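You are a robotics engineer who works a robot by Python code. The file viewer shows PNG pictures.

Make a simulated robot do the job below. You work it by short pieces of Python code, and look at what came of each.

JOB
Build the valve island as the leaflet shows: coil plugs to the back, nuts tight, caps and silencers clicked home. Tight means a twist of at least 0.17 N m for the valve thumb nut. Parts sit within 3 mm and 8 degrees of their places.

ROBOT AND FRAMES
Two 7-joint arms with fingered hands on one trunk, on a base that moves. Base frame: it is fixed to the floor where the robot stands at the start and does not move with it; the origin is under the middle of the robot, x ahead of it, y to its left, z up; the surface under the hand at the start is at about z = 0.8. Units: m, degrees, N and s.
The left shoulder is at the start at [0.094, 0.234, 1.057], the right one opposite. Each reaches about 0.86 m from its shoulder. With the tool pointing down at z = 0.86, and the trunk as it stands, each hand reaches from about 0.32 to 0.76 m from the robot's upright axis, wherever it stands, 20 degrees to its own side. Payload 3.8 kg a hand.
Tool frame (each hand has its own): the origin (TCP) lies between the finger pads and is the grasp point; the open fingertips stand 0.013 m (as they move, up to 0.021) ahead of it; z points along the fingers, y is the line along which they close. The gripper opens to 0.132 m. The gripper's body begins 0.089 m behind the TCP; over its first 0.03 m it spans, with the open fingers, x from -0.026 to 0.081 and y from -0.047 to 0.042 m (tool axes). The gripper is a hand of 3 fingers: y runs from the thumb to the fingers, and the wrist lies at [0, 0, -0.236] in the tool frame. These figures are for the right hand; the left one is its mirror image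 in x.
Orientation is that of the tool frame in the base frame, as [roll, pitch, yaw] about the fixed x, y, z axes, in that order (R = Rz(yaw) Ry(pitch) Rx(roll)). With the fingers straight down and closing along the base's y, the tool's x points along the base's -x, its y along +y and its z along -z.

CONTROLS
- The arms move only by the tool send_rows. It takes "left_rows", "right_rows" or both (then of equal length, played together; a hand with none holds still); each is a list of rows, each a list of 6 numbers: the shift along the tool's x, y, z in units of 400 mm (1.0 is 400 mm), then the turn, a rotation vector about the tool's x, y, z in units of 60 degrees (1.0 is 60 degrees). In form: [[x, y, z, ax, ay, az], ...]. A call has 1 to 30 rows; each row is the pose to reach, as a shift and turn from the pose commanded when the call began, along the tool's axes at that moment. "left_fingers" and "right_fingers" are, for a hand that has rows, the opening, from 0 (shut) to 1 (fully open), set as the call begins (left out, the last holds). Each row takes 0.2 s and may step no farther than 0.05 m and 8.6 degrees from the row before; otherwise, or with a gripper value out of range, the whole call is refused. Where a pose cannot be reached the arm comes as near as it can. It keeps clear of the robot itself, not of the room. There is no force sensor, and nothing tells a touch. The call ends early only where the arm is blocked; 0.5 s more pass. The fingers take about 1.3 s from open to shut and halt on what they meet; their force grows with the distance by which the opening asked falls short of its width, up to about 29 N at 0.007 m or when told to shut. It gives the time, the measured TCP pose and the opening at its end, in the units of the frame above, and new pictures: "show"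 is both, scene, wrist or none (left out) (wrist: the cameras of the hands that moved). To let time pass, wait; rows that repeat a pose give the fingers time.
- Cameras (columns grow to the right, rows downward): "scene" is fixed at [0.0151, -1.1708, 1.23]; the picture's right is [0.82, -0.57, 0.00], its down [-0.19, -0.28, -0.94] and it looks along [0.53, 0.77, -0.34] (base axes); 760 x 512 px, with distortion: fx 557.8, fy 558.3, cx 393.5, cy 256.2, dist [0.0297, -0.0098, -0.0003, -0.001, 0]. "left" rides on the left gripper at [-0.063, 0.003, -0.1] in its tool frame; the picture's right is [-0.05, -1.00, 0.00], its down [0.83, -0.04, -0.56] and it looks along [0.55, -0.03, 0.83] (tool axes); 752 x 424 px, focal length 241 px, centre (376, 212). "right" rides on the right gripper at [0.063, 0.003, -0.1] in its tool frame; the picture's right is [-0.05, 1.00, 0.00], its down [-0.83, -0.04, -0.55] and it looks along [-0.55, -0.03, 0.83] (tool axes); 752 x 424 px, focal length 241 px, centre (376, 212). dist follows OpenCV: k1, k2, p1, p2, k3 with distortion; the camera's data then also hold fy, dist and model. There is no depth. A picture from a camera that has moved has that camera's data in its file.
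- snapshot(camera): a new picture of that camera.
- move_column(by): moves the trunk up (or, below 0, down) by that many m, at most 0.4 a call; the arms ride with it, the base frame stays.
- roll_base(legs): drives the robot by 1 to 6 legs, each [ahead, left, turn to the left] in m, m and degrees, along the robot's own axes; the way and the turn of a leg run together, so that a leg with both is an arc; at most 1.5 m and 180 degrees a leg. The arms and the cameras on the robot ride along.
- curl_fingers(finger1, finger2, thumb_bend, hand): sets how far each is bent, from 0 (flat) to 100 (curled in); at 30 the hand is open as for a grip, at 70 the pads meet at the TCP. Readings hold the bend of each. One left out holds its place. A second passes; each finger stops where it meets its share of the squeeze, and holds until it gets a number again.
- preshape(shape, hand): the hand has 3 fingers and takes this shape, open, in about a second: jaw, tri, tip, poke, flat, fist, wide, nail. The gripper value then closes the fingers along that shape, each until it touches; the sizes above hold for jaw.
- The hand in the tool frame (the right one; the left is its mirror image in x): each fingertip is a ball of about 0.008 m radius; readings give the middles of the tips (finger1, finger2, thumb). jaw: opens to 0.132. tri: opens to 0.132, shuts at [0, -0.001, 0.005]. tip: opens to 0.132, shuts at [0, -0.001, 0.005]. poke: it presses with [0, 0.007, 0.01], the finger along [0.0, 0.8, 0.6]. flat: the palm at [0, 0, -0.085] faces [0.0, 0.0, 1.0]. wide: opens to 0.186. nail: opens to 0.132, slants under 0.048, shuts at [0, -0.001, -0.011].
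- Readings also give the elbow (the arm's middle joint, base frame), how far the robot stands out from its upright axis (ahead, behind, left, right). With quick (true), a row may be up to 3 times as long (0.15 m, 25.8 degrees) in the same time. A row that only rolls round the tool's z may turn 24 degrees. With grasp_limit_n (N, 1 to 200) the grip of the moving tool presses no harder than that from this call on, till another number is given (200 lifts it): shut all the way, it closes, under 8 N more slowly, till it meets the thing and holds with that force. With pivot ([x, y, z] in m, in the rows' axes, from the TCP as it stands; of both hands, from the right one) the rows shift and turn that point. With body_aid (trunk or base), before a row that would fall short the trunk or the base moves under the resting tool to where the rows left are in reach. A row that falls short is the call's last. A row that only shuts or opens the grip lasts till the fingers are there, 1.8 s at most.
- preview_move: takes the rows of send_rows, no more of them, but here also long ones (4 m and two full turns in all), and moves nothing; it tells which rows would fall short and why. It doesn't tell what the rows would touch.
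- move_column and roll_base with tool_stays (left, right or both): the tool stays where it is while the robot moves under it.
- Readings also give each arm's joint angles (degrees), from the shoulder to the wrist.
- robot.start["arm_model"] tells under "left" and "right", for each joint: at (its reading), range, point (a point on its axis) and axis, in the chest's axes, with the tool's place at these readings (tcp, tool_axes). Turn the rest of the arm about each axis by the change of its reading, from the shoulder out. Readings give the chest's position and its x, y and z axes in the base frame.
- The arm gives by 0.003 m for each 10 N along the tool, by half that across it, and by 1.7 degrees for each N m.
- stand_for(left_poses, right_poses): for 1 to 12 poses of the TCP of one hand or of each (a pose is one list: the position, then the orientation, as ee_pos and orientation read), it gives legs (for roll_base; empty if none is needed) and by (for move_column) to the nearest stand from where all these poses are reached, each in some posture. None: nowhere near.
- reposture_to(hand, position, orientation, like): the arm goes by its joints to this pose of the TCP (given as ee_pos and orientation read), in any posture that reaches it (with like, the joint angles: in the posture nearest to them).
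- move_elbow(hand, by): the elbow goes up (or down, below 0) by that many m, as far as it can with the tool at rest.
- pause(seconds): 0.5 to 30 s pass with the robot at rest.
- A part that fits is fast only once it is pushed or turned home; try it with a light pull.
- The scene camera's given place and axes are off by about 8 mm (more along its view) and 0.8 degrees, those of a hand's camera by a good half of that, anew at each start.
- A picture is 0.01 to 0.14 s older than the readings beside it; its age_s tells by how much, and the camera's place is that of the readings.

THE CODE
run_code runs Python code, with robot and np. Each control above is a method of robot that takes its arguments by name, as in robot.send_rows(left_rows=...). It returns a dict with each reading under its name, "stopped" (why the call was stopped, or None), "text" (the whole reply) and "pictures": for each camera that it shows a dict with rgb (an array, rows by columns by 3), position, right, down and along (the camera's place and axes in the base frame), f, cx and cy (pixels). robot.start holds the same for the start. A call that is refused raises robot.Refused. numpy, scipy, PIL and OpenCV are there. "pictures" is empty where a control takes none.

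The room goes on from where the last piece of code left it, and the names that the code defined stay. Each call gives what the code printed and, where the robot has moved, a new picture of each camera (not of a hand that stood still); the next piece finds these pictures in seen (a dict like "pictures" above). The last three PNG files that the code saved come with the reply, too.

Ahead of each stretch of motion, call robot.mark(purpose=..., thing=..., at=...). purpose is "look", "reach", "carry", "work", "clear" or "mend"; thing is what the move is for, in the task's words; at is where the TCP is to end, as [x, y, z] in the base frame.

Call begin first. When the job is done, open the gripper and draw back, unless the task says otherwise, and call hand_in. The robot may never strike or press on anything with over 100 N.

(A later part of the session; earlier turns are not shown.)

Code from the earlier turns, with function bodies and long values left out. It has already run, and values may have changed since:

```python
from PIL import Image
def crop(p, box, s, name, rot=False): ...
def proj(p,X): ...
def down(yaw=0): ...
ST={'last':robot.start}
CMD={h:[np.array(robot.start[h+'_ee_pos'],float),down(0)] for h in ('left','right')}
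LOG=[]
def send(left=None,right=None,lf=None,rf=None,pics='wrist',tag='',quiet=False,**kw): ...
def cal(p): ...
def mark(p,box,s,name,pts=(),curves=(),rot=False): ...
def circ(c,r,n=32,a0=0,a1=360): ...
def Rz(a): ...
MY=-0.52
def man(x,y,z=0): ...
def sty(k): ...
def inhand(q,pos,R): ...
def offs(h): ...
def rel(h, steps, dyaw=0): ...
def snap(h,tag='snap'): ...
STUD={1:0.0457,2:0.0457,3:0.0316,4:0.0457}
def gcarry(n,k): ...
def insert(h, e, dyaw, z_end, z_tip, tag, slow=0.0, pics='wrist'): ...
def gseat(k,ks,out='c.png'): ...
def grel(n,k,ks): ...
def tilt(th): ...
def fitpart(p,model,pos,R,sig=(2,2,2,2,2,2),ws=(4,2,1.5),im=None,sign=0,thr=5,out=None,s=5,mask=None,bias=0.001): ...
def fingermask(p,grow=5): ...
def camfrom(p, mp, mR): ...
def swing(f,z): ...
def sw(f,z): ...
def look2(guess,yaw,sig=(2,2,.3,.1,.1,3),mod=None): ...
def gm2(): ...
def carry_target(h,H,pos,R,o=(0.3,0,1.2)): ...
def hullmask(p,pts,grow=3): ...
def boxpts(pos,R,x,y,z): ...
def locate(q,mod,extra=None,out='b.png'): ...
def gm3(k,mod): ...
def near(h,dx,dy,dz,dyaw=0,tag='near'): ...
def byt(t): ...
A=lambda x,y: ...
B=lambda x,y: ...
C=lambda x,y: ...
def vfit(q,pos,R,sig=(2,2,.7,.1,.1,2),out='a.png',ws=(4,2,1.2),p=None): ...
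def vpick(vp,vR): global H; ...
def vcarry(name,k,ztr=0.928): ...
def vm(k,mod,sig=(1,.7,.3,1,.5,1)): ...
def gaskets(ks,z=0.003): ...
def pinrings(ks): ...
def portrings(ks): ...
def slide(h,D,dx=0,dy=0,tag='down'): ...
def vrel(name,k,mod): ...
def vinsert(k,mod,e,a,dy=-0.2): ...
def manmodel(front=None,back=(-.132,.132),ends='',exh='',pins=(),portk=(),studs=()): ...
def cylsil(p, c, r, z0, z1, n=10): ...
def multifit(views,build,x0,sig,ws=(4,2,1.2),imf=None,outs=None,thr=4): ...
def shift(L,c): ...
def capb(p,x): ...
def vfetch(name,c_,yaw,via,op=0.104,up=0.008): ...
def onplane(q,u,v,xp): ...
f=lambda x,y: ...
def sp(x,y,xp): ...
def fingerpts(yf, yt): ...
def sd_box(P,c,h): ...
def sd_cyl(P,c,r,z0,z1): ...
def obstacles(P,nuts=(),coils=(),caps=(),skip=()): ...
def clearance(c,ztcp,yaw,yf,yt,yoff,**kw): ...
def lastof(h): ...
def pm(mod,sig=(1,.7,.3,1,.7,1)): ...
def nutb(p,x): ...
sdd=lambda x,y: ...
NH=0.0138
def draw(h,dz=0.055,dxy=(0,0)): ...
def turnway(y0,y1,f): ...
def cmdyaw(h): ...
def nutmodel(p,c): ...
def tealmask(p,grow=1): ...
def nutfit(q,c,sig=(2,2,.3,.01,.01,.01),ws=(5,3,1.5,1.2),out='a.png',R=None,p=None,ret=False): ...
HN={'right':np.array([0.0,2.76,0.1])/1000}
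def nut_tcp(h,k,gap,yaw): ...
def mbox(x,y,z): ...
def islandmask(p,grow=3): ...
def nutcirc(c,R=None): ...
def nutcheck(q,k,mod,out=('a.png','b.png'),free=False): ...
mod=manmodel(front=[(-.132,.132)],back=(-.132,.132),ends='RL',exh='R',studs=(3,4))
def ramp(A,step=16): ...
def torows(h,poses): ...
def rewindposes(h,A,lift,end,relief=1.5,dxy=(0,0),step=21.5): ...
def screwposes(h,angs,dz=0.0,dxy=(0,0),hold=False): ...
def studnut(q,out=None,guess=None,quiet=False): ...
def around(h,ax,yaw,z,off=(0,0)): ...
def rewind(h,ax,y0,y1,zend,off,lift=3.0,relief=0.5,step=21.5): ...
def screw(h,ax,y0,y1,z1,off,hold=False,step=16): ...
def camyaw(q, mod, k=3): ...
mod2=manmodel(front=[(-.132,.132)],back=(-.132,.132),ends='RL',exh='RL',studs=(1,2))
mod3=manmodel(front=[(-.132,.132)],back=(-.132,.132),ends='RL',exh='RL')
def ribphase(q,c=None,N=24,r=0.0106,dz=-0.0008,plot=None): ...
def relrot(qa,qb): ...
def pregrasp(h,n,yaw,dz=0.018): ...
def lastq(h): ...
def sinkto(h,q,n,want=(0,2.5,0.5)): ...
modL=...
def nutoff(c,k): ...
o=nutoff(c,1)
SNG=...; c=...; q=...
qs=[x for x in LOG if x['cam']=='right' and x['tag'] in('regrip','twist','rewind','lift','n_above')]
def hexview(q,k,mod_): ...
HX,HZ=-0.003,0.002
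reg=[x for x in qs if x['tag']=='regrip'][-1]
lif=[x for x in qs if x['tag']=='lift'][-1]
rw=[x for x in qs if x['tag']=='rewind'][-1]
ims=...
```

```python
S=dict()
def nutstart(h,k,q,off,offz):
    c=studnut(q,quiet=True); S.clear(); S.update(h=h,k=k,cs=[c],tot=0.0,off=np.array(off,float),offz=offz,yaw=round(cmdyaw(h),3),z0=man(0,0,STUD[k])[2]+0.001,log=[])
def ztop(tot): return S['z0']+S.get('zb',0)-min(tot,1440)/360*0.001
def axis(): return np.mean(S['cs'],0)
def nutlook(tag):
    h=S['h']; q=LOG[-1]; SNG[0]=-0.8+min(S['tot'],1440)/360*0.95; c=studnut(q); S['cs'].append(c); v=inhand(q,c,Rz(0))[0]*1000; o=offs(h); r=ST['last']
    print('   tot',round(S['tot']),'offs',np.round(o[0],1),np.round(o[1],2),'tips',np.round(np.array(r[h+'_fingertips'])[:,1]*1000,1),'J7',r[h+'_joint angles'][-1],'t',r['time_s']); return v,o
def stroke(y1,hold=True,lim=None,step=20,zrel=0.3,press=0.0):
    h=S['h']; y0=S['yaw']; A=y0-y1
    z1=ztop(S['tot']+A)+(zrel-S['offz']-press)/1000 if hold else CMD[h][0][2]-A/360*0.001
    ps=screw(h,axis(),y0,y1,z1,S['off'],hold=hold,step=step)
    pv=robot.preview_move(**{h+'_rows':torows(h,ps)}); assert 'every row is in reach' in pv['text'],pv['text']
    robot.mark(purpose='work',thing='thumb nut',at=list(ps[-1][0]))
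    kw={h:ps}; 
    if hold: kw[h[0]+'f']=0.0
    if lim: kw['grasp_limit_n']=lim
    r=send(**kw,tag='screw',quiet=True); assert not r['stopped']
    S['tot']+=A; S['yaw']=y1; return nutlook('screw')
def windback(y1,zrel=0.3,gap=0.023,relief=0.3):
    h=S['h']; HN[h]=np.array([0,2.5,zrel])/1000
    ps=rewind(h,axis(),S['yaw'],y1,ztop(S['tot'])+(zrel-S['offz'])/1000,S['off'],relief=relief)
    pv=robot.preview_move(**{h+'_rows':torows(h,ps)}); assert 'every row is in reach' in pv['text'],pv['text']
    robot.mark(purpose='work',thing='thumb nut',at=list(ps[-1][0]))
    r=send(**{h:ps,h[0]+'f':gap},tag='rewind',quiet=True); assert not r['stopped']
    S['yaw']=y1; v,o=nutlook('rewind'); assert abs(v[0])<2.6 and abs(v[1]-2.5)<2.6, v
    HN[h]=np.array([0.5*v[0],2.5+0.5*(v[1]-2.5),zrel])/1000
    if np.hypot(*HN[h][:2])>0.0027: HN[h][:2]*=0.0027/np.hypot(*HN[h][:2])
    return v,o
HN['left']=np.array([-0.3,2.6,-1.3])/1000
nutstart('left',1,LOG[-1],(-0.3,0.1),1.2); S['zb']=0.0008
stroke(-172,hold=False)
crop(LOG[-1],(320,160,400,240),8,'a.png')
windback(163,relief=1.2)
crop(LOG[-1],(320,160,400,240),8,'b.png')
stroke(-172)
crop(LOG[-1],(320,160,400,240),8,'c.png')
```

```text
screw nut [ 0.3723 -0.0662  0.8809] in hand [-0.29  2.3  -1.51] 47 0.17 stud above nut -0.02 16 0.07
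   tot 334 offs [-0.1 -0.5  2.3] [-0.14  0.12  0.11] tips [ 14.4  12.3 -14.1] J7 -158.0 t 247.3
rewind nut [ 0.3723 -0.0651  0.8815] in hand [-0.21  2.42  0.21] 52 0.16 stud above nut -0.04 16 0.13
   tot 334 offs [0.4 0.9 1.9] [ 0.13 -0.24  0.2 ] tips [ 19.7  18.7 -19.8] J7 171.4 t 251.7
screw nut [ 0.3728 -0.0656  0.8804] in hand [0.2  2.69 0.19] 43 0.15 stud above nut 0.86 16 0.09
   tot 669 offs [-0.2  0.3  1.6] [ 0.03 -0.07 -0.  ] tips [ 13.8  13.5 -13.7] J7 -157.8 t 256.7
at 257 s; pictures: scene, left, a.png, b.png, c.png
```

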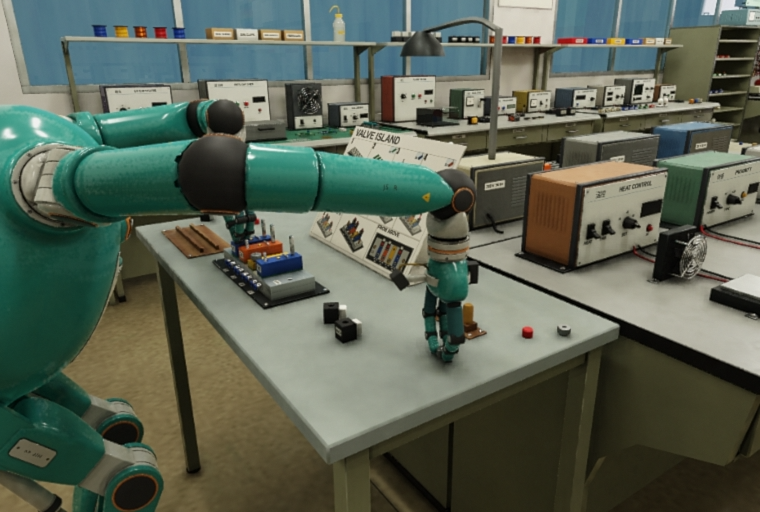

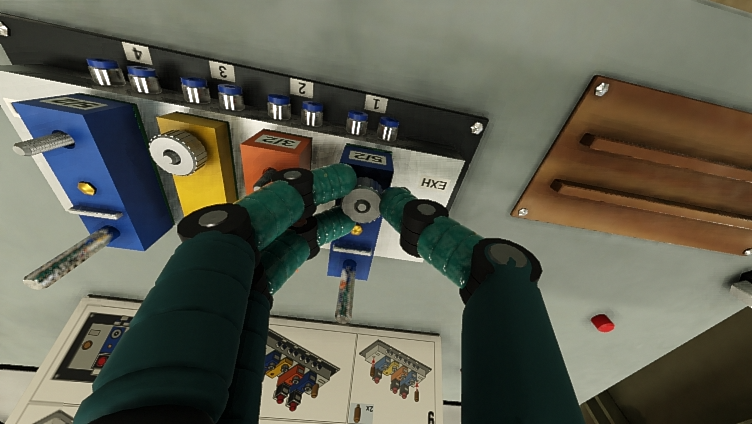

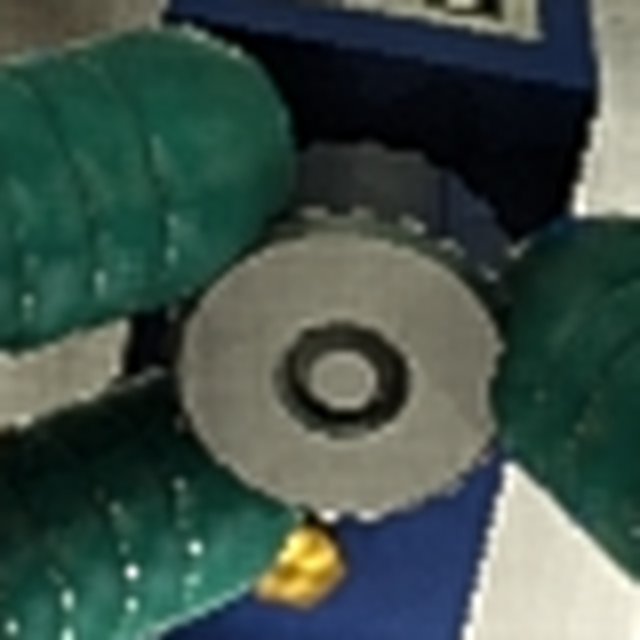

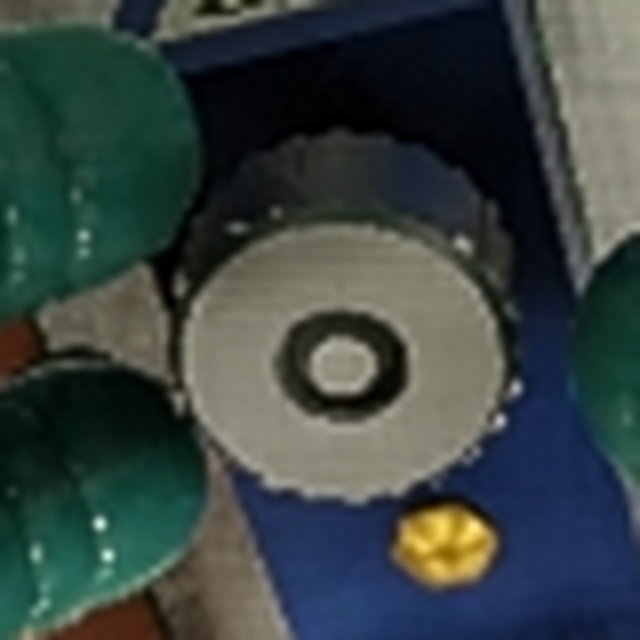

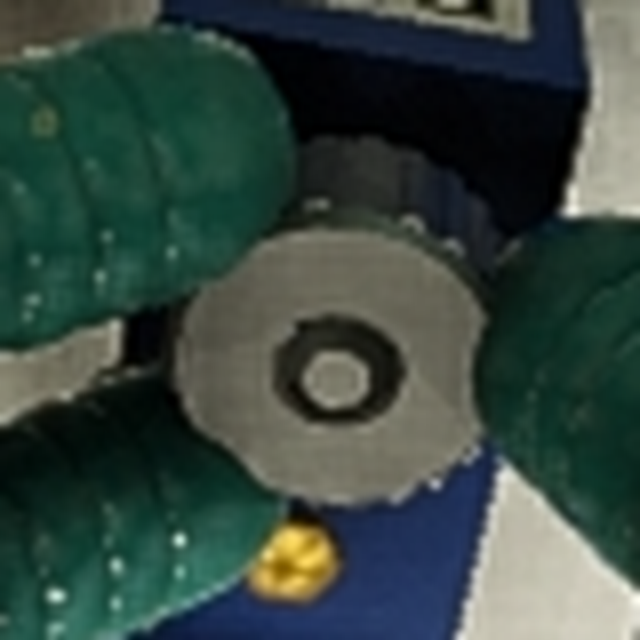

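```python
S['off']=np.array([0.0,0.2]); S['offz']=1.5
windback(163); stroke(-180)
windback(163); stroke(-180)
crop(LOG[-1],(320,160,400,240),8,'a.png')
windback(130)
crop(LOG[-1],(320,160,400,240),8,'b.png'); print(ribphase(LOG[-1]))
```

```text
rewind nut [ 0.3721 -0.0656  0.8806] in hand [-0.74  3.1   0.2 ] 52 0.11 stud above nut 0.8 16 0.16
   tot 669 offs [1.1 0.9 2.3] [ 0.17 -0.18  0.25] tips [ 20.   19.  -19.9] J7 171.3 t 261.8
screw nut [ 0.3728 -0.0666  0.8789] in hand [-0.12  2.88  0.17] 43 0.2 stud above nut 1.77 16 0.16
   tot 1012 offs [0.9 0.  1.1] [ 0.05 -0.02 -0.26] tips [ 14.9  14.  -13.2] J7 -166.3 t 266.9
rewind nut [ 0.3716 -0.0654  0.8798] in hand [-1.42  2.74  0.19] 52 0.15 stud above nut 1.68 16 0.09
   tot 1012 offs [1.2 0.7 2.4] [ 0.06 -0.24  0.09] tips [ 19.4  18.5 -20. ] J7 171.1 t 272.0
screw nut [ 0.3722 -0.0659  0.8792] in hand [-1.06  2.94  0.22] 44 0.19 stud above nut 2.53 15 0.18
   tot 1355 offs [0.8 0.7 3. ] [-0.34  0.01 -0.19] tips [ 15.1  14.2 -14.4] J7 -166.4 t 277.1
rewind nut [ 0.3722 -0.0652  0.8787] in hand [-0.85  2.4  -0.05] 52 0.14 stud above nut 2.37 16 0.1
   tot 1355 offs [0.6 0.  2. ] [ 0.1  -0.17  0.13] tips [ 18.8  19.5 -19.6] J7 139.1 t 281.8
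(10.17, np.float64(27.9), 349)
at 282 s; pictures: scene, left, a.png, b.png
```

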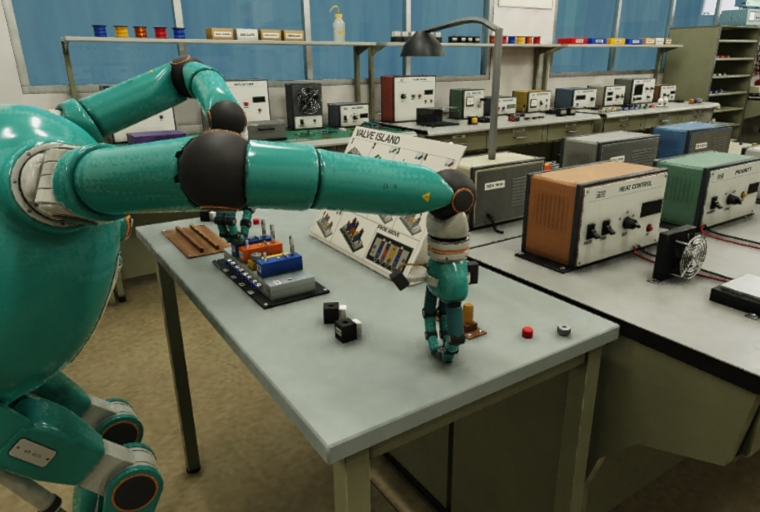

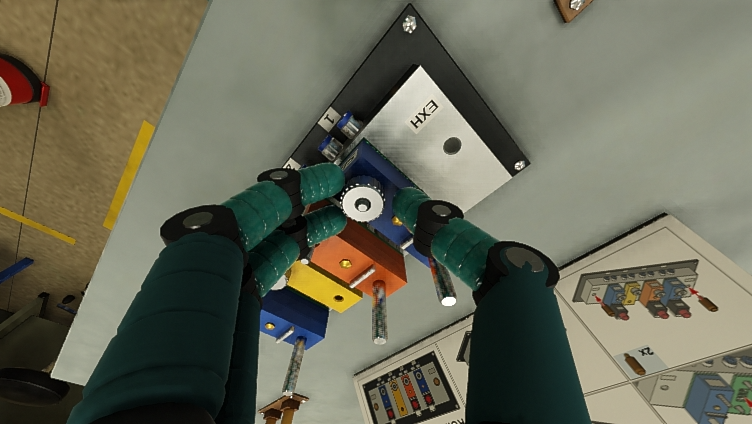

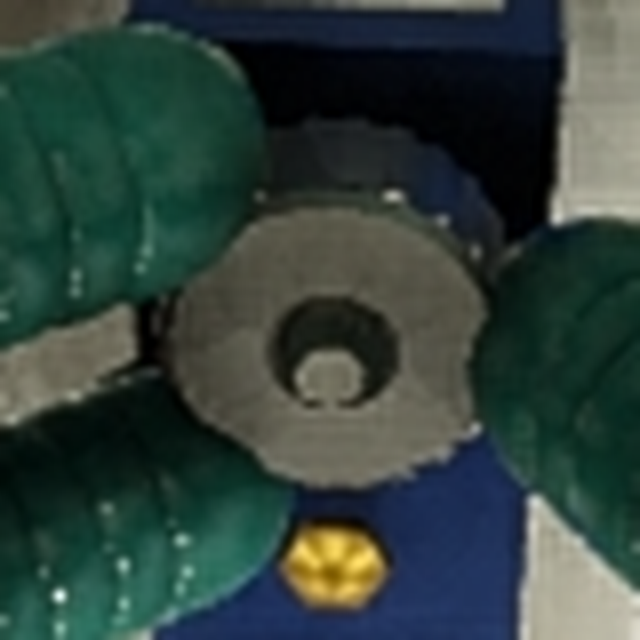

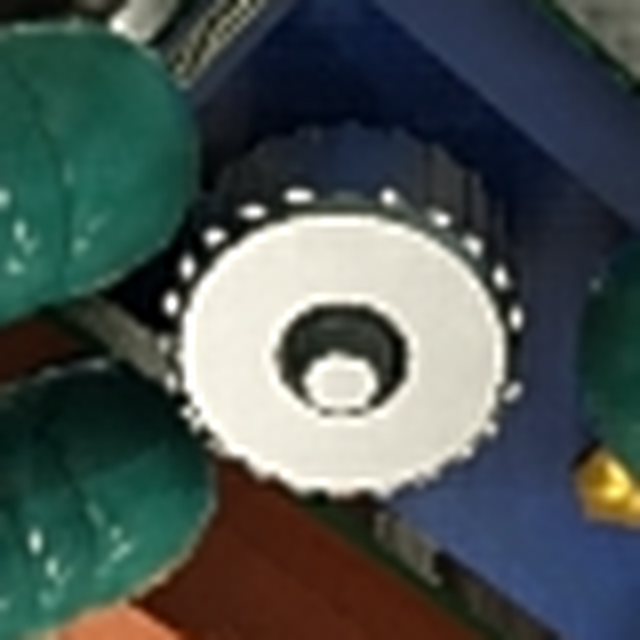

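```python
S['offz']=1.9
v,o=stroke(-15,lim=200,step=15,zrel=0.2); q=LOG[-1]; print(ribphase(q)); print(ST['last']['left_fingertips'])
crop(q,(320,160,400,240),10,'a.png')
```

```text
screw nut [ 0.3728 -0.0666  0.8775] in hand [-0.9   2.7   0.26] 25 0.27 stud above nut 3.64 16 0.32
   tot 1500 offs [-0.2 -0.7  1.8] [ 0.15  0.11 -0.3 ] tips [ 13.4  11.8 -13.3] J7 -2.5 t 285.3
(1.01, np.float64(2.0), 160)
[[-0.0122, 0.0134, 0.0053], [0.0122, 0.0118, 0.0045], [0.0002, -0.0133, 0.0032]]
at 285 s; pictures: scene, left, a.png
```

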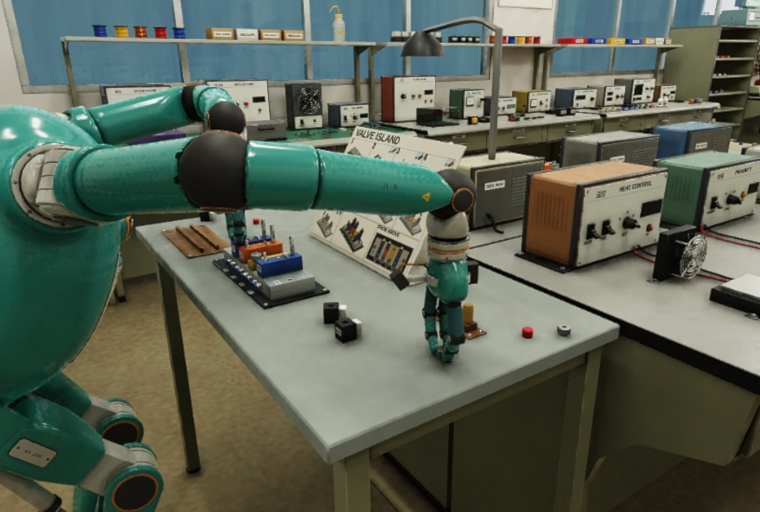

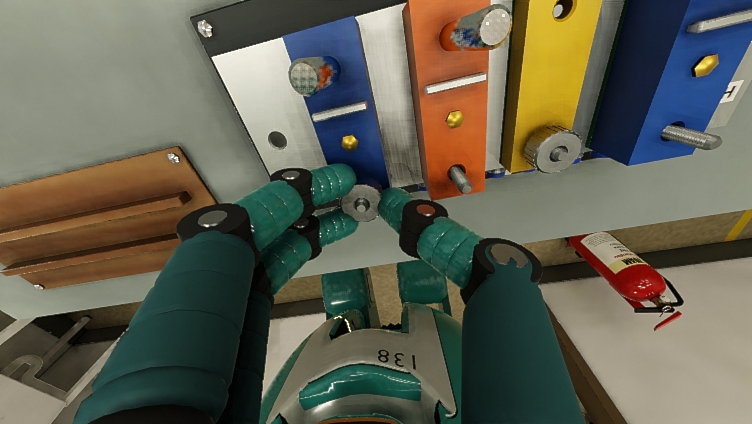

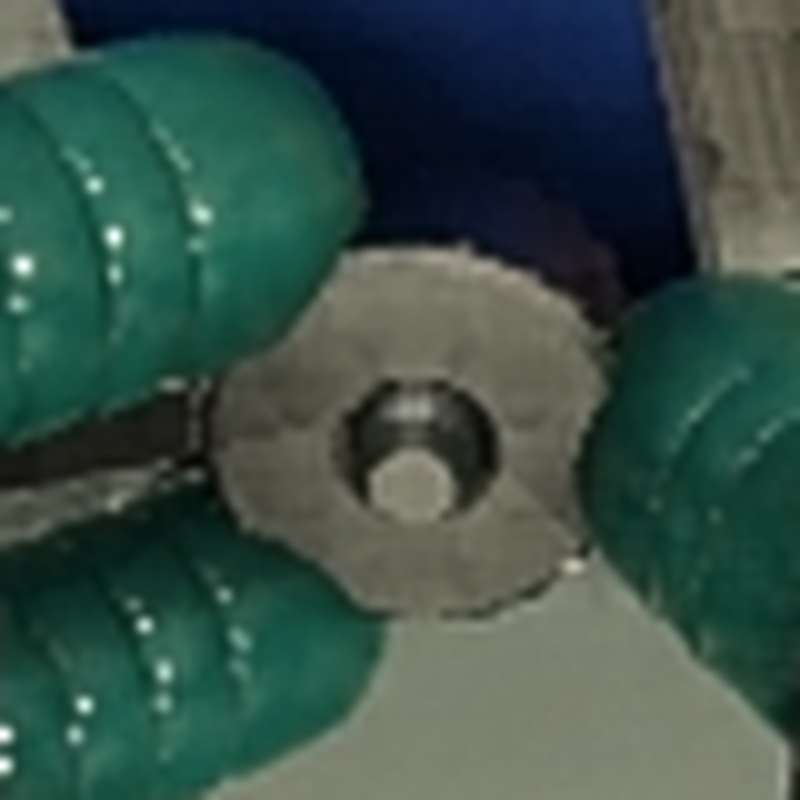

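```python
def twist(A,step=9):
    h=S['h']; p0,R0=CMD[h]; ax=axis(); ps=screw(h,ax,S['yaw'],S['yaw']-A,p0[2],S['off'],step=step)
    robot.mark(purpose='work',thing='thumb nut',at=list(ps[-1][0]))
    r=send(**{h:ps},tag='twist',quiet=True); assert not r['stopped']; S['tot']+=A; S['yaw']-=A
    n=len(S['cs']); v,o=nutlook('twist'); del S['cs'][n:]; print(ribphase(LOG[-1])); return v,o
twist(45); crop(LOG[-1],(320,160,400,240),10,'a.png')
```

```text
twist nut [ 0.3707 -0.0665  0.8754] in hand [-0.16  2.06  0.29] 7 0.12 stud above nut 2.47 4 0.16
   tot 1545 offs [-1.5 -0.  -0.5] [-0.04 -0.05  0.18] tips [10.5  8.7 -7.8] J7 -45.9 t 286.9
(4.19, np.float64(0.6), 87)
at 287 s; pictures: scene, left, a.png
```

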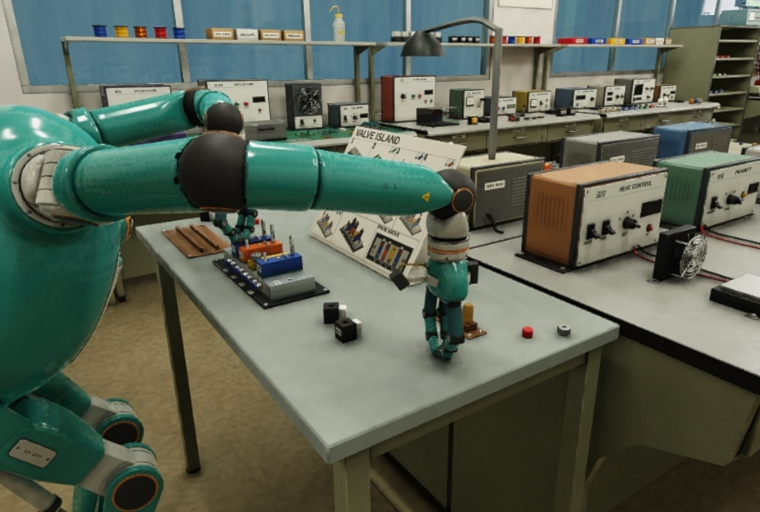

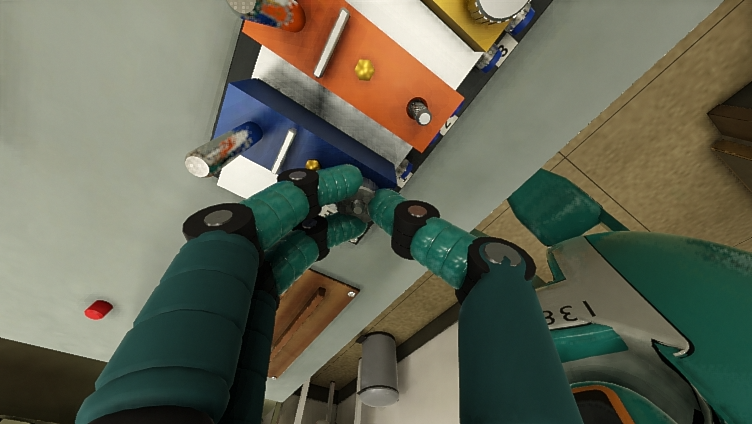

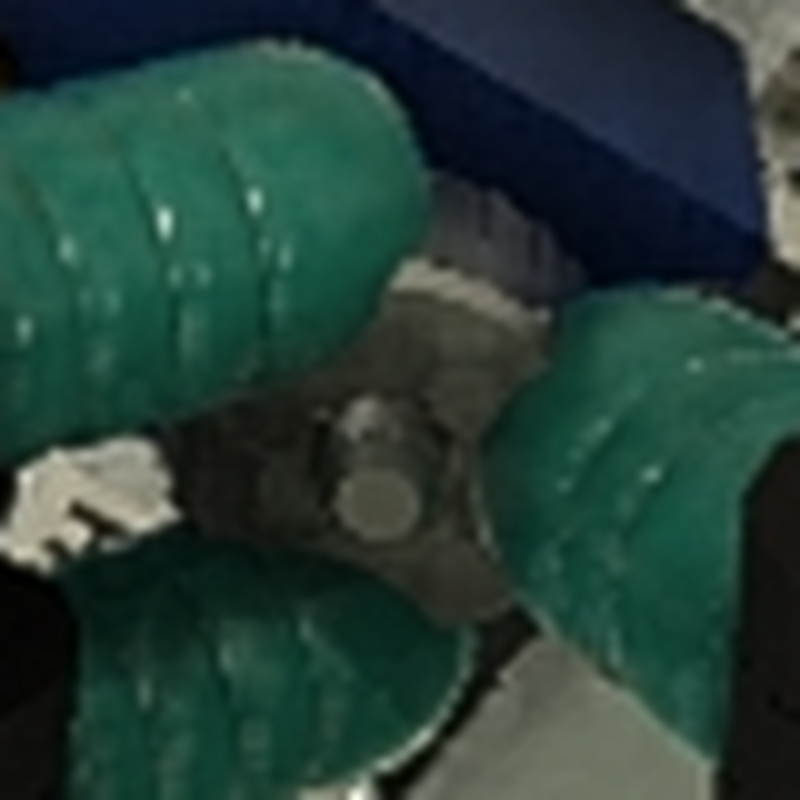

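```python
r=ST['last']; print(r['text'])
q=LOG[-1]; crop(q,(270,130,470,290),6,'a.png'); crop(seen['scene'],(205,190,285,270),12,'b.png')
e,sd,pc=camyaw(q,mod3,1); print(e,sd)
p=cal(q); tp,tR=q['tool']; M=lambda P:pc['position']+np.array([pc['right'],pc['down'],pc['along']]).T@(np.array([p['right'],p['down'],p['along']])@(P-p['position']))
print('tcp in manifold frame',Rz(MY).inv().apply(M(tp)-man(-.028,sty(1),0.029))*1000)
for t in r['left_fingertips']: print(Rz(MY).inv().apply(M(tp+tR.apply(t))-man(-.028,sty(1),0.029))*1000)
```

```text
time_s: 286.9
left_ee_pos: [0.3682, -0.0661, 0.8755]
left_orientation: [-180.0, 0.1, 120.1]
left_finger_gap: 0.0097
left_shape: jaw
left_bend: [69.0, 71.0, 68.0]
left_fingertips: [[-0.0122, 0.0105, 0.0042], [0.012, 0.0087, 0.0028], [-0.0004, -0.0078, 0.0009]]
left_joint angles: [127.4, 32.5, -75.8, 108.5, -79.6, 88.0, -45.9]
left_elbow: [0.4103, 0.2295, 1.1177]
right_ee_pos: [0.4913, -0.6048, 0.8155]
right_orientation: [179.8, -0.1, 160.1]
right_finger_gap: 0.008
right_shape: jaw
right_bend: [69.0, 70.0, 68.0]
right_fingertips: [[0.0117, 0.011, 0.0041], [-0.0108, 0.0084, 0.0038], [0.0004, -0.0097, 0.003]]
right_joint angles: [95.8, 99.5, -81.2, 69.3, 107.6, -78.4, -78.7]
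right_elbow: [0.2086, -0.5337, 1.1021]
left joints allow a turn about the tool's z of: [120.0, -240.0]
trunk travel left (down, up): [-0.35, 0.132]
robot x, y, heading: [-0.0012, 0.0031, -0.1]
stands out: [0.533, 0.28, 0.308, 0.663]
chest position: [0.0465, -0.0009, 1.0476]
chest axes: [[0.873, 0.0001, -0.4877], [0.0, 1.0, 0.0002], [0.4877, -0.0002, 0.873]]
[ -0.0262  -0.1156 -59.9186] 0.16
tcp in manifold frame [-4.2025 -1.4754 11.9817]
[11.0484 -6.6394  7.8015]
[-2.8211 13.2766  9.1535]
[-10.712   -5.7922  11.0861]
at 287 s; pictures: a.png, b.png
```

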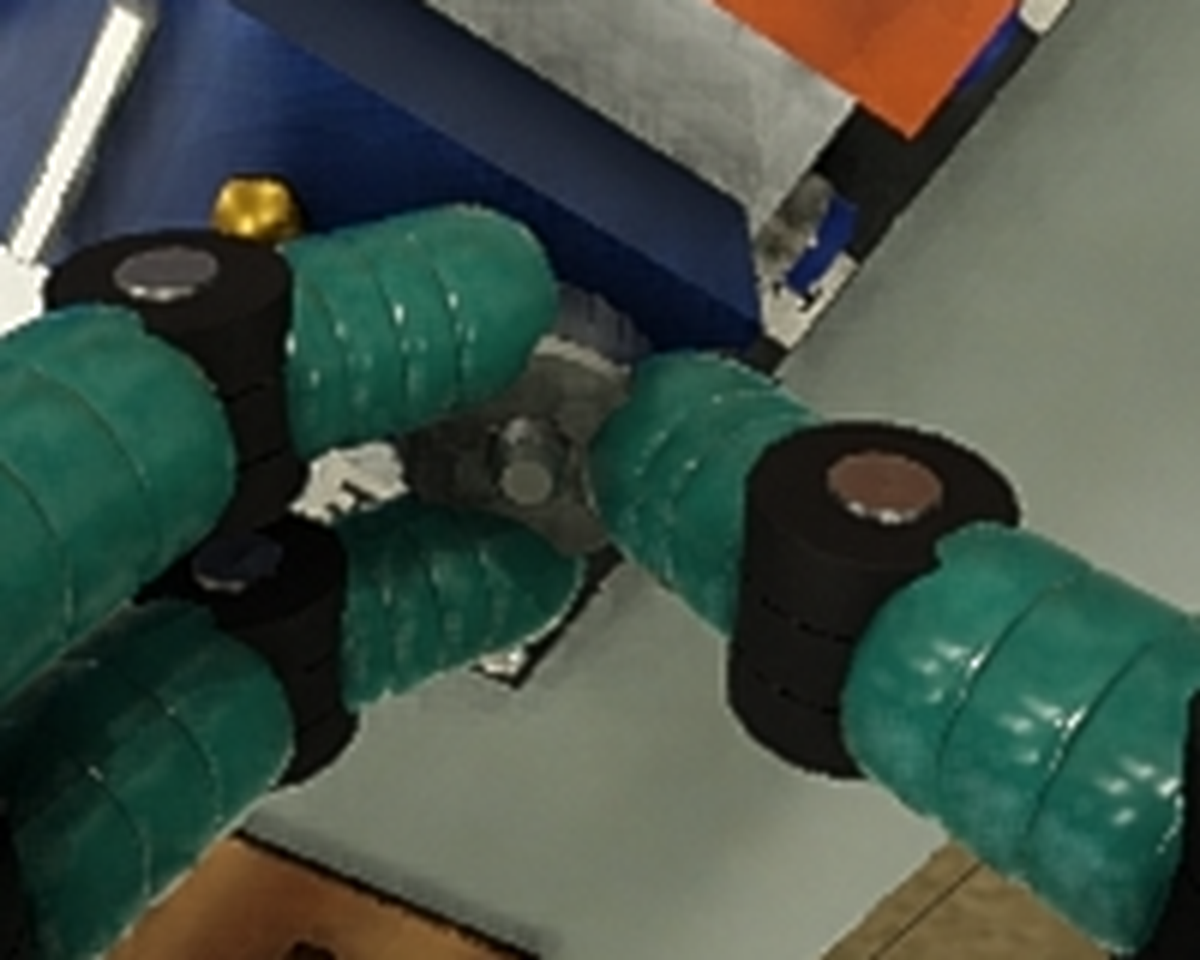

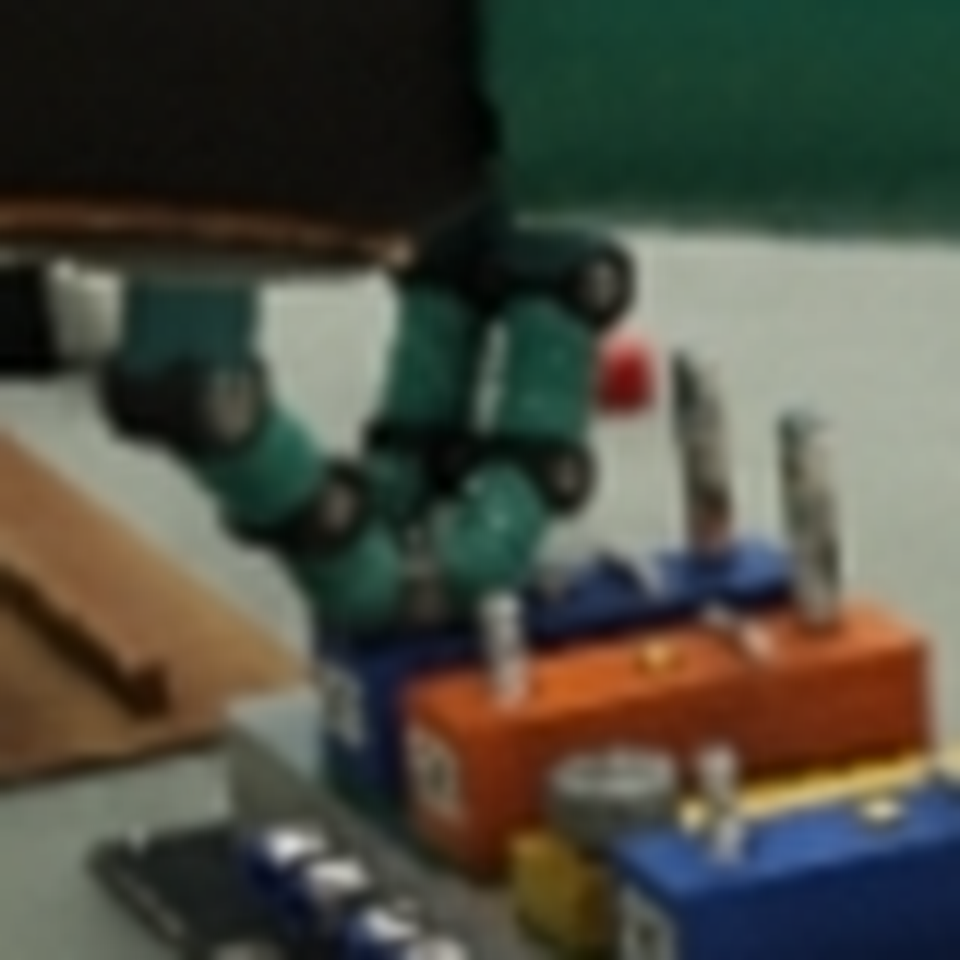

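```python
qr=snap('right'); crop(qr,(290,130,490,290),6,'a.png')
for x in LOG[-14:]:
    rd=x['rd']; print(x['cam'],x['tag'],rd.get('time_s'),np.round(np.array(rd['right_fingertips'])[:,1:]*1000,1).ravel(),rd['right_finger_gap'],'|',np.round(np.array(rd['left_fingertips'])[:,1:]*1000,1).ravel(),rd['left_finger_gap'])
```

```text
left n_near 241.1 [ 13.8   4.9  13.4   6.7 -15.2   3.8] 0.0108 | [ 14.4   5.1  14.1   4.8 -14.6   3.5] 0.0125
left n_near 241.8 [ 13.8   4.9  13.4   6.7 -15.2   3.8] 0.0108 | [ 14.4   5.1  14.1   4.8 -14.6   3.5] 0.0125
left n_on 243.3 [ 13.8   4.9  13.1   4.8 -15.2   3.8] 0.0103 | [ 14.4   5.1  12.3   5.  -14.1   3.7] 0.012
left screw 247.3 [ 13.8   4.9  12.6   5.8 -15.2   3.8] 0.0104 | [ 14.4   5.1  12.3   5.  -14.1   3.7] 0.0119
left rewind 251.7 [ 13.8   4.9  12.6   5.8 -15.2   3.8] 0.0108 | [ 19.7   5.3  18.7   4.8 -19.8   4.5] 0.0206
left screw 256.7 [ 13.8   4.9  12.6   5.8 -15.2   3.8] 0.0109 | [ 13.8   4.7  13.5   4.6 -13.7   4. ] 0.0114
left rewind 261.8 [ 13.8   4.9  12.6   5.8 -15.2   3.8] 0.0108 | [ 20.    4.9  19.    5.2 -19.9   4.5] 0.0232
left screw 266.9 [ 13.8   4.9  12.6   5.8 -15.2   3.8] 0.0108 | [ 14.9   4.   14.    4.2 -13.2   4.2] 0.0135
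left rewind 272.0 [ 13.8   4.9  12.8   4.6 -15.2   3.8] 0.0108 | [ 19.4   5.6  18.5   4.9 -20.    3.6] 0.0237
left screw 277.1 [ 13.8   4.9  12.8   4.6 -15.2   3.8] 0.0108 | [ 15.1   4.7  14.2   5.1 -14.4   4.2] 0.0134
left rewind 281.8 [ 13.8   4.9  12.8   4.6 -15.2   3.8] 0.0109 | [ 18.8   5.3  19.5   5.1 -19.6   4. ] 0.0232
left screw 285.3 [ 13.8   4.9  12.8   4.6 -15.2   3.8] 0.0109 | [ 13.4   5.3  11.8   4.5 -13.3   3.2] 0.0123
left twist 286.9 [11.   4.1  8.4  3.8 -9.7  3. ] 0.008 | [10.5  4.2  8.7  2.8 -7.8  0.9] 0.0097
right snap 286.9 [11.   4.1  8.4  3.8 -9.7  3. ] 0.008 | [10.5  4.2  8.7  2.8 -7.8  0.9] 0.0097
at 287 s; pictures: a.png
```

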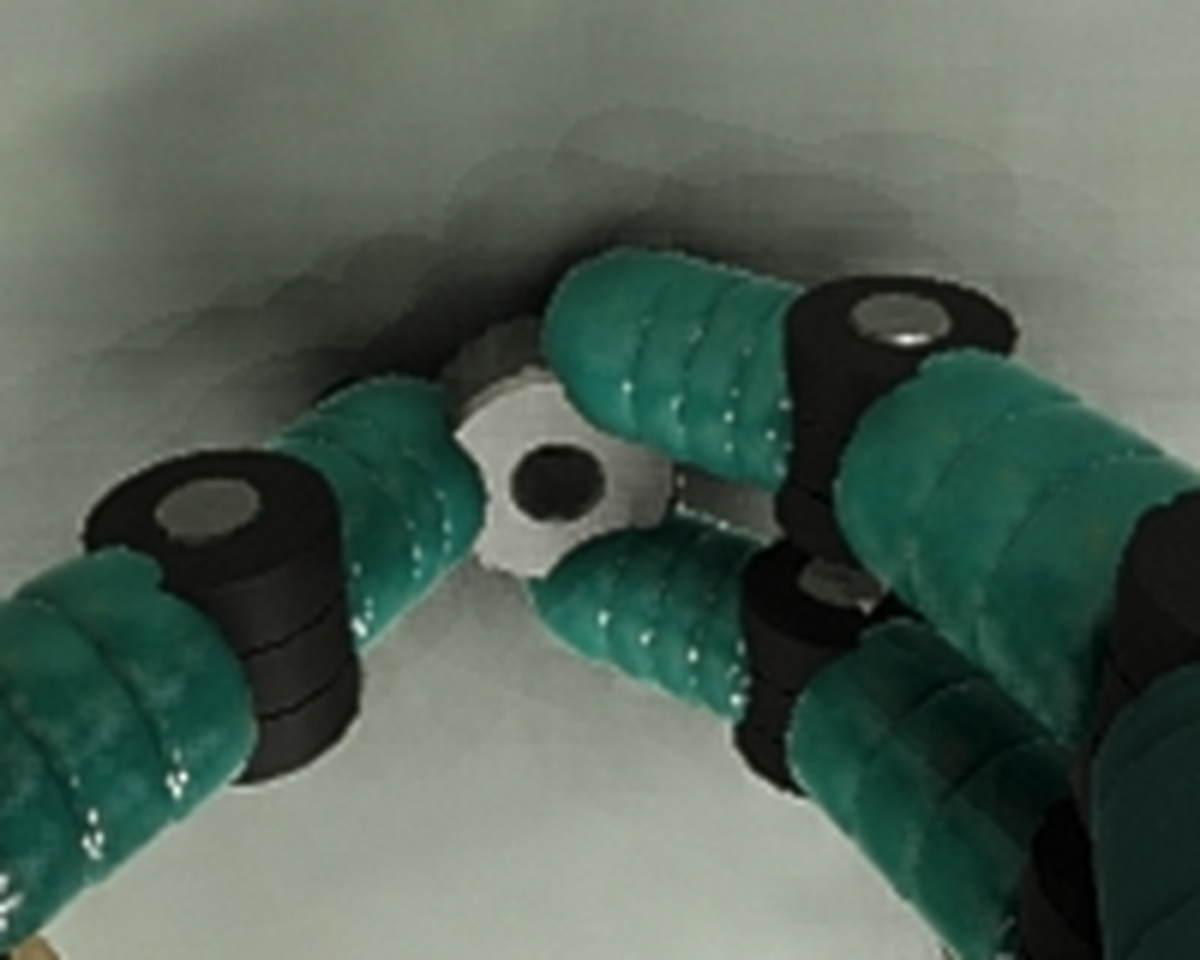

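```python
robot.mark(purpose='mend',thing='thumb nut',at=list(CMD['left'][0]))
r=send(left=[tuple(CMD['left'])],right=[tuple(CMD['right'])],grasp_limit_n=20,tag='relax'); print(r['left_fingertips'],r['right_fingertips']); print(offs('left'),offs('right'))
crop(lastq('left'),(320,160,400,240),10,'a.png'); crop(lastq('right'),(340,160,420,240),10,'b.png')
```

```text
left pos [ 0.3682 -0.0661  0.8758] ori [180.0, 0.2, 120.1] err mm [-1.8  0.7 -0.3] deg [-0.17 -0.1   0.1 ] gap 0.0085 J [127.5, 32.5, -75.7, 108.7, -79.6, 87.9, -46.0]
right pos [ 0.4914 -0.6048  0.8153] ori [179.8, -0.2, 160.1] err mm [ 0.4 -0.2 -0.9] deg [0.26 0.12 0.1 ] gap 0.0066 J [95.8, 99.5, -81.2, 69.3, 107.6, -78.4, -78.7]
t 287.6 stopped None chest [0.0466, -0.0009, 1.0476]
[[-0.0122, 0.0105, 0.0042], [0.012, 0.0087, 0.0028], [-0.0002, -0.0077, 0.0018]] [[0.0117, 0.011, 0.0041], [-0.0119, 0.0094, 0.003], [0.0, -0.0096, 0.0034]]
(array([-1.9573, -0.3642,  0.0901]), array([-0.1712, -0.1151,  0.0119])) (array([ 0.3424, -0.6367, -0.9613]), array([0.2509, 0.0621, 0.0966]))
at 288 s; pictures: scene, a.png, b.png
```

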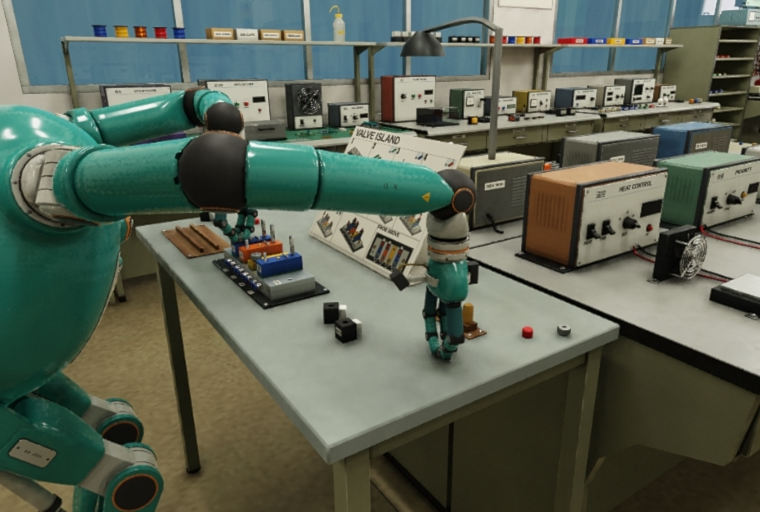

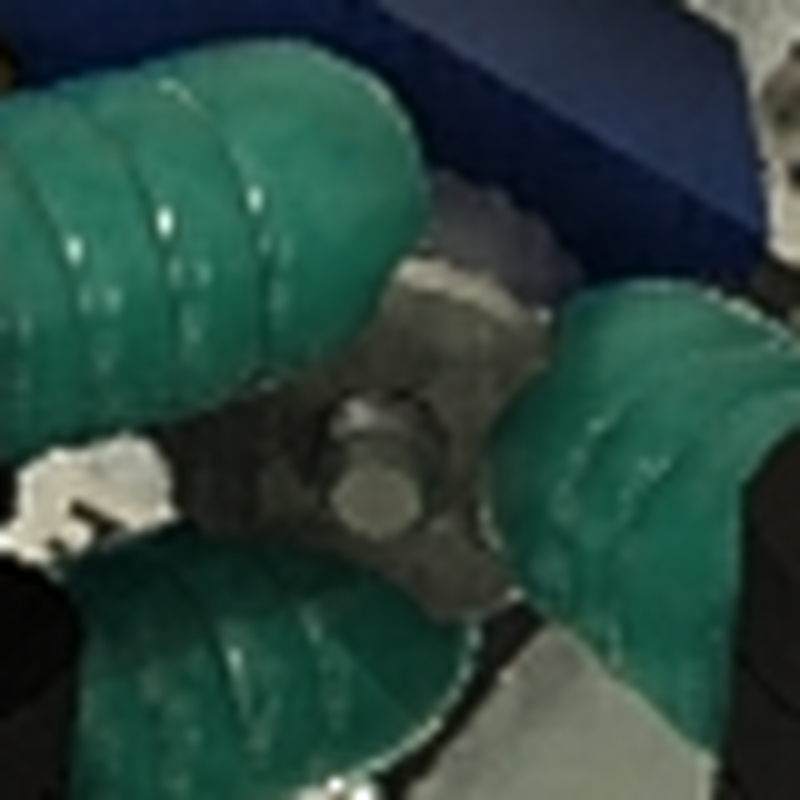

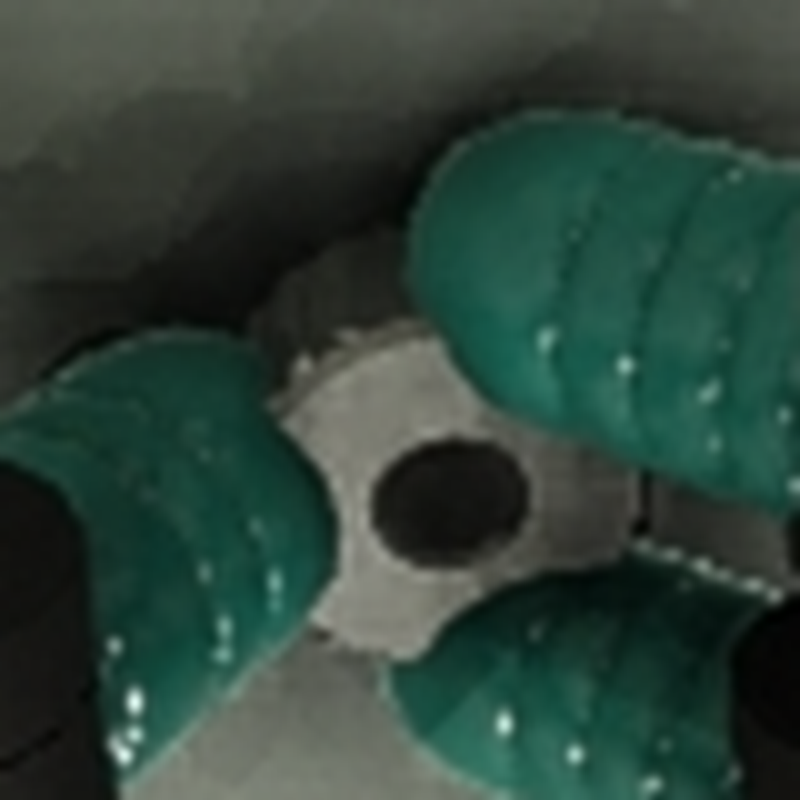

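```python
robot.mark(purpose='mend',thing='thumb nut',at=list(CMD['left'][0]))
r=send(left=[tuple(CMD['left'])],right=[tuple(CMD['right'])],lf=0.026,rf=0.028,tag='open'); print(r['left_fingertips'],r['right_fingertips']); print(offs('left'),offs('right'))
ql,qr=lastq('left'),lastq('right')
crop(ql,(320,160,400,240),10,'a.png'); crop(qr,(340,160,420,240),10,'b.png')
HN['left']=np.array([0,2.5,0.2])/1000; SNG[0]=2.9; studnut(ql); print(ribphase(ql))
n2=nutfit(qr,np.array([0.4905,-0.6019,0.8152]),sig=(3,3,.3,.01,.01,.01),ws=(7,4,2,1.2),out='c.png'); print(inhand(qr,n2,Rz(0))[0]*1000)
```

```text
left pos [ 0.3712 -0.0663  0.8777] ori [179.8, 0.1, 120.2] err mm [1.2 0.5 1.6] deg [ 0.01 -0.22  0.2 ] gap 0.0273 J [127.5, 32.6, -75.6, 108.5, -79.5, 88.1, -46.1]
right pos [ 0.4914 -0.6045  0.8156] ori [179.8, -0.1, 160.1] err mm [ 0.4  0.1 -0.6] deg [0.22 0.03 0.1 ] gap 0.0288 J [95.8, 99.5, -81.2, 69.3, 107.6, -78.4, -78.7]
t 288.8 stopped None chest [0.0466, -0.0006, 1.0477]
[[-0.0127, 0.0208, 0.005], [0.0115, 0.0217, 0.0056], [0.0003, -0.0219, 0.0044]] [[0.0122, 0.023, 0.0051], [-0.0115, 0.0219, 0.0054], [-0.0006, -0.0226, 0.0034]]
(array([ 0.1966, -0.0271,  1.5888]), array([-0.0529, -0.1694,  0.1516])) (array([ 0.3417, -0.3596, -0.6455]), array([0.225 , 0.0126, 0.0976]))
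open nut [ 0.3735 -0.0667  0.8777] in hand [-1.37  3.14  0.04] 36 0.28 stud above nut 3.71 11 0.08
(3.05, np.float64(3.0), 360)
nut [ 0.4911 -0.6015  0.8155] 52 0.11 [ 0.6   0.35  0.27 -0.   -0.   -0.   -0.05] [0.28 0.11 0.46 0.01 0.01 0.01]
[ 1.5184  2.9572 -0.1521]
at 289 s; pictures: scene, right, left, a.png, b.png, c.png
```

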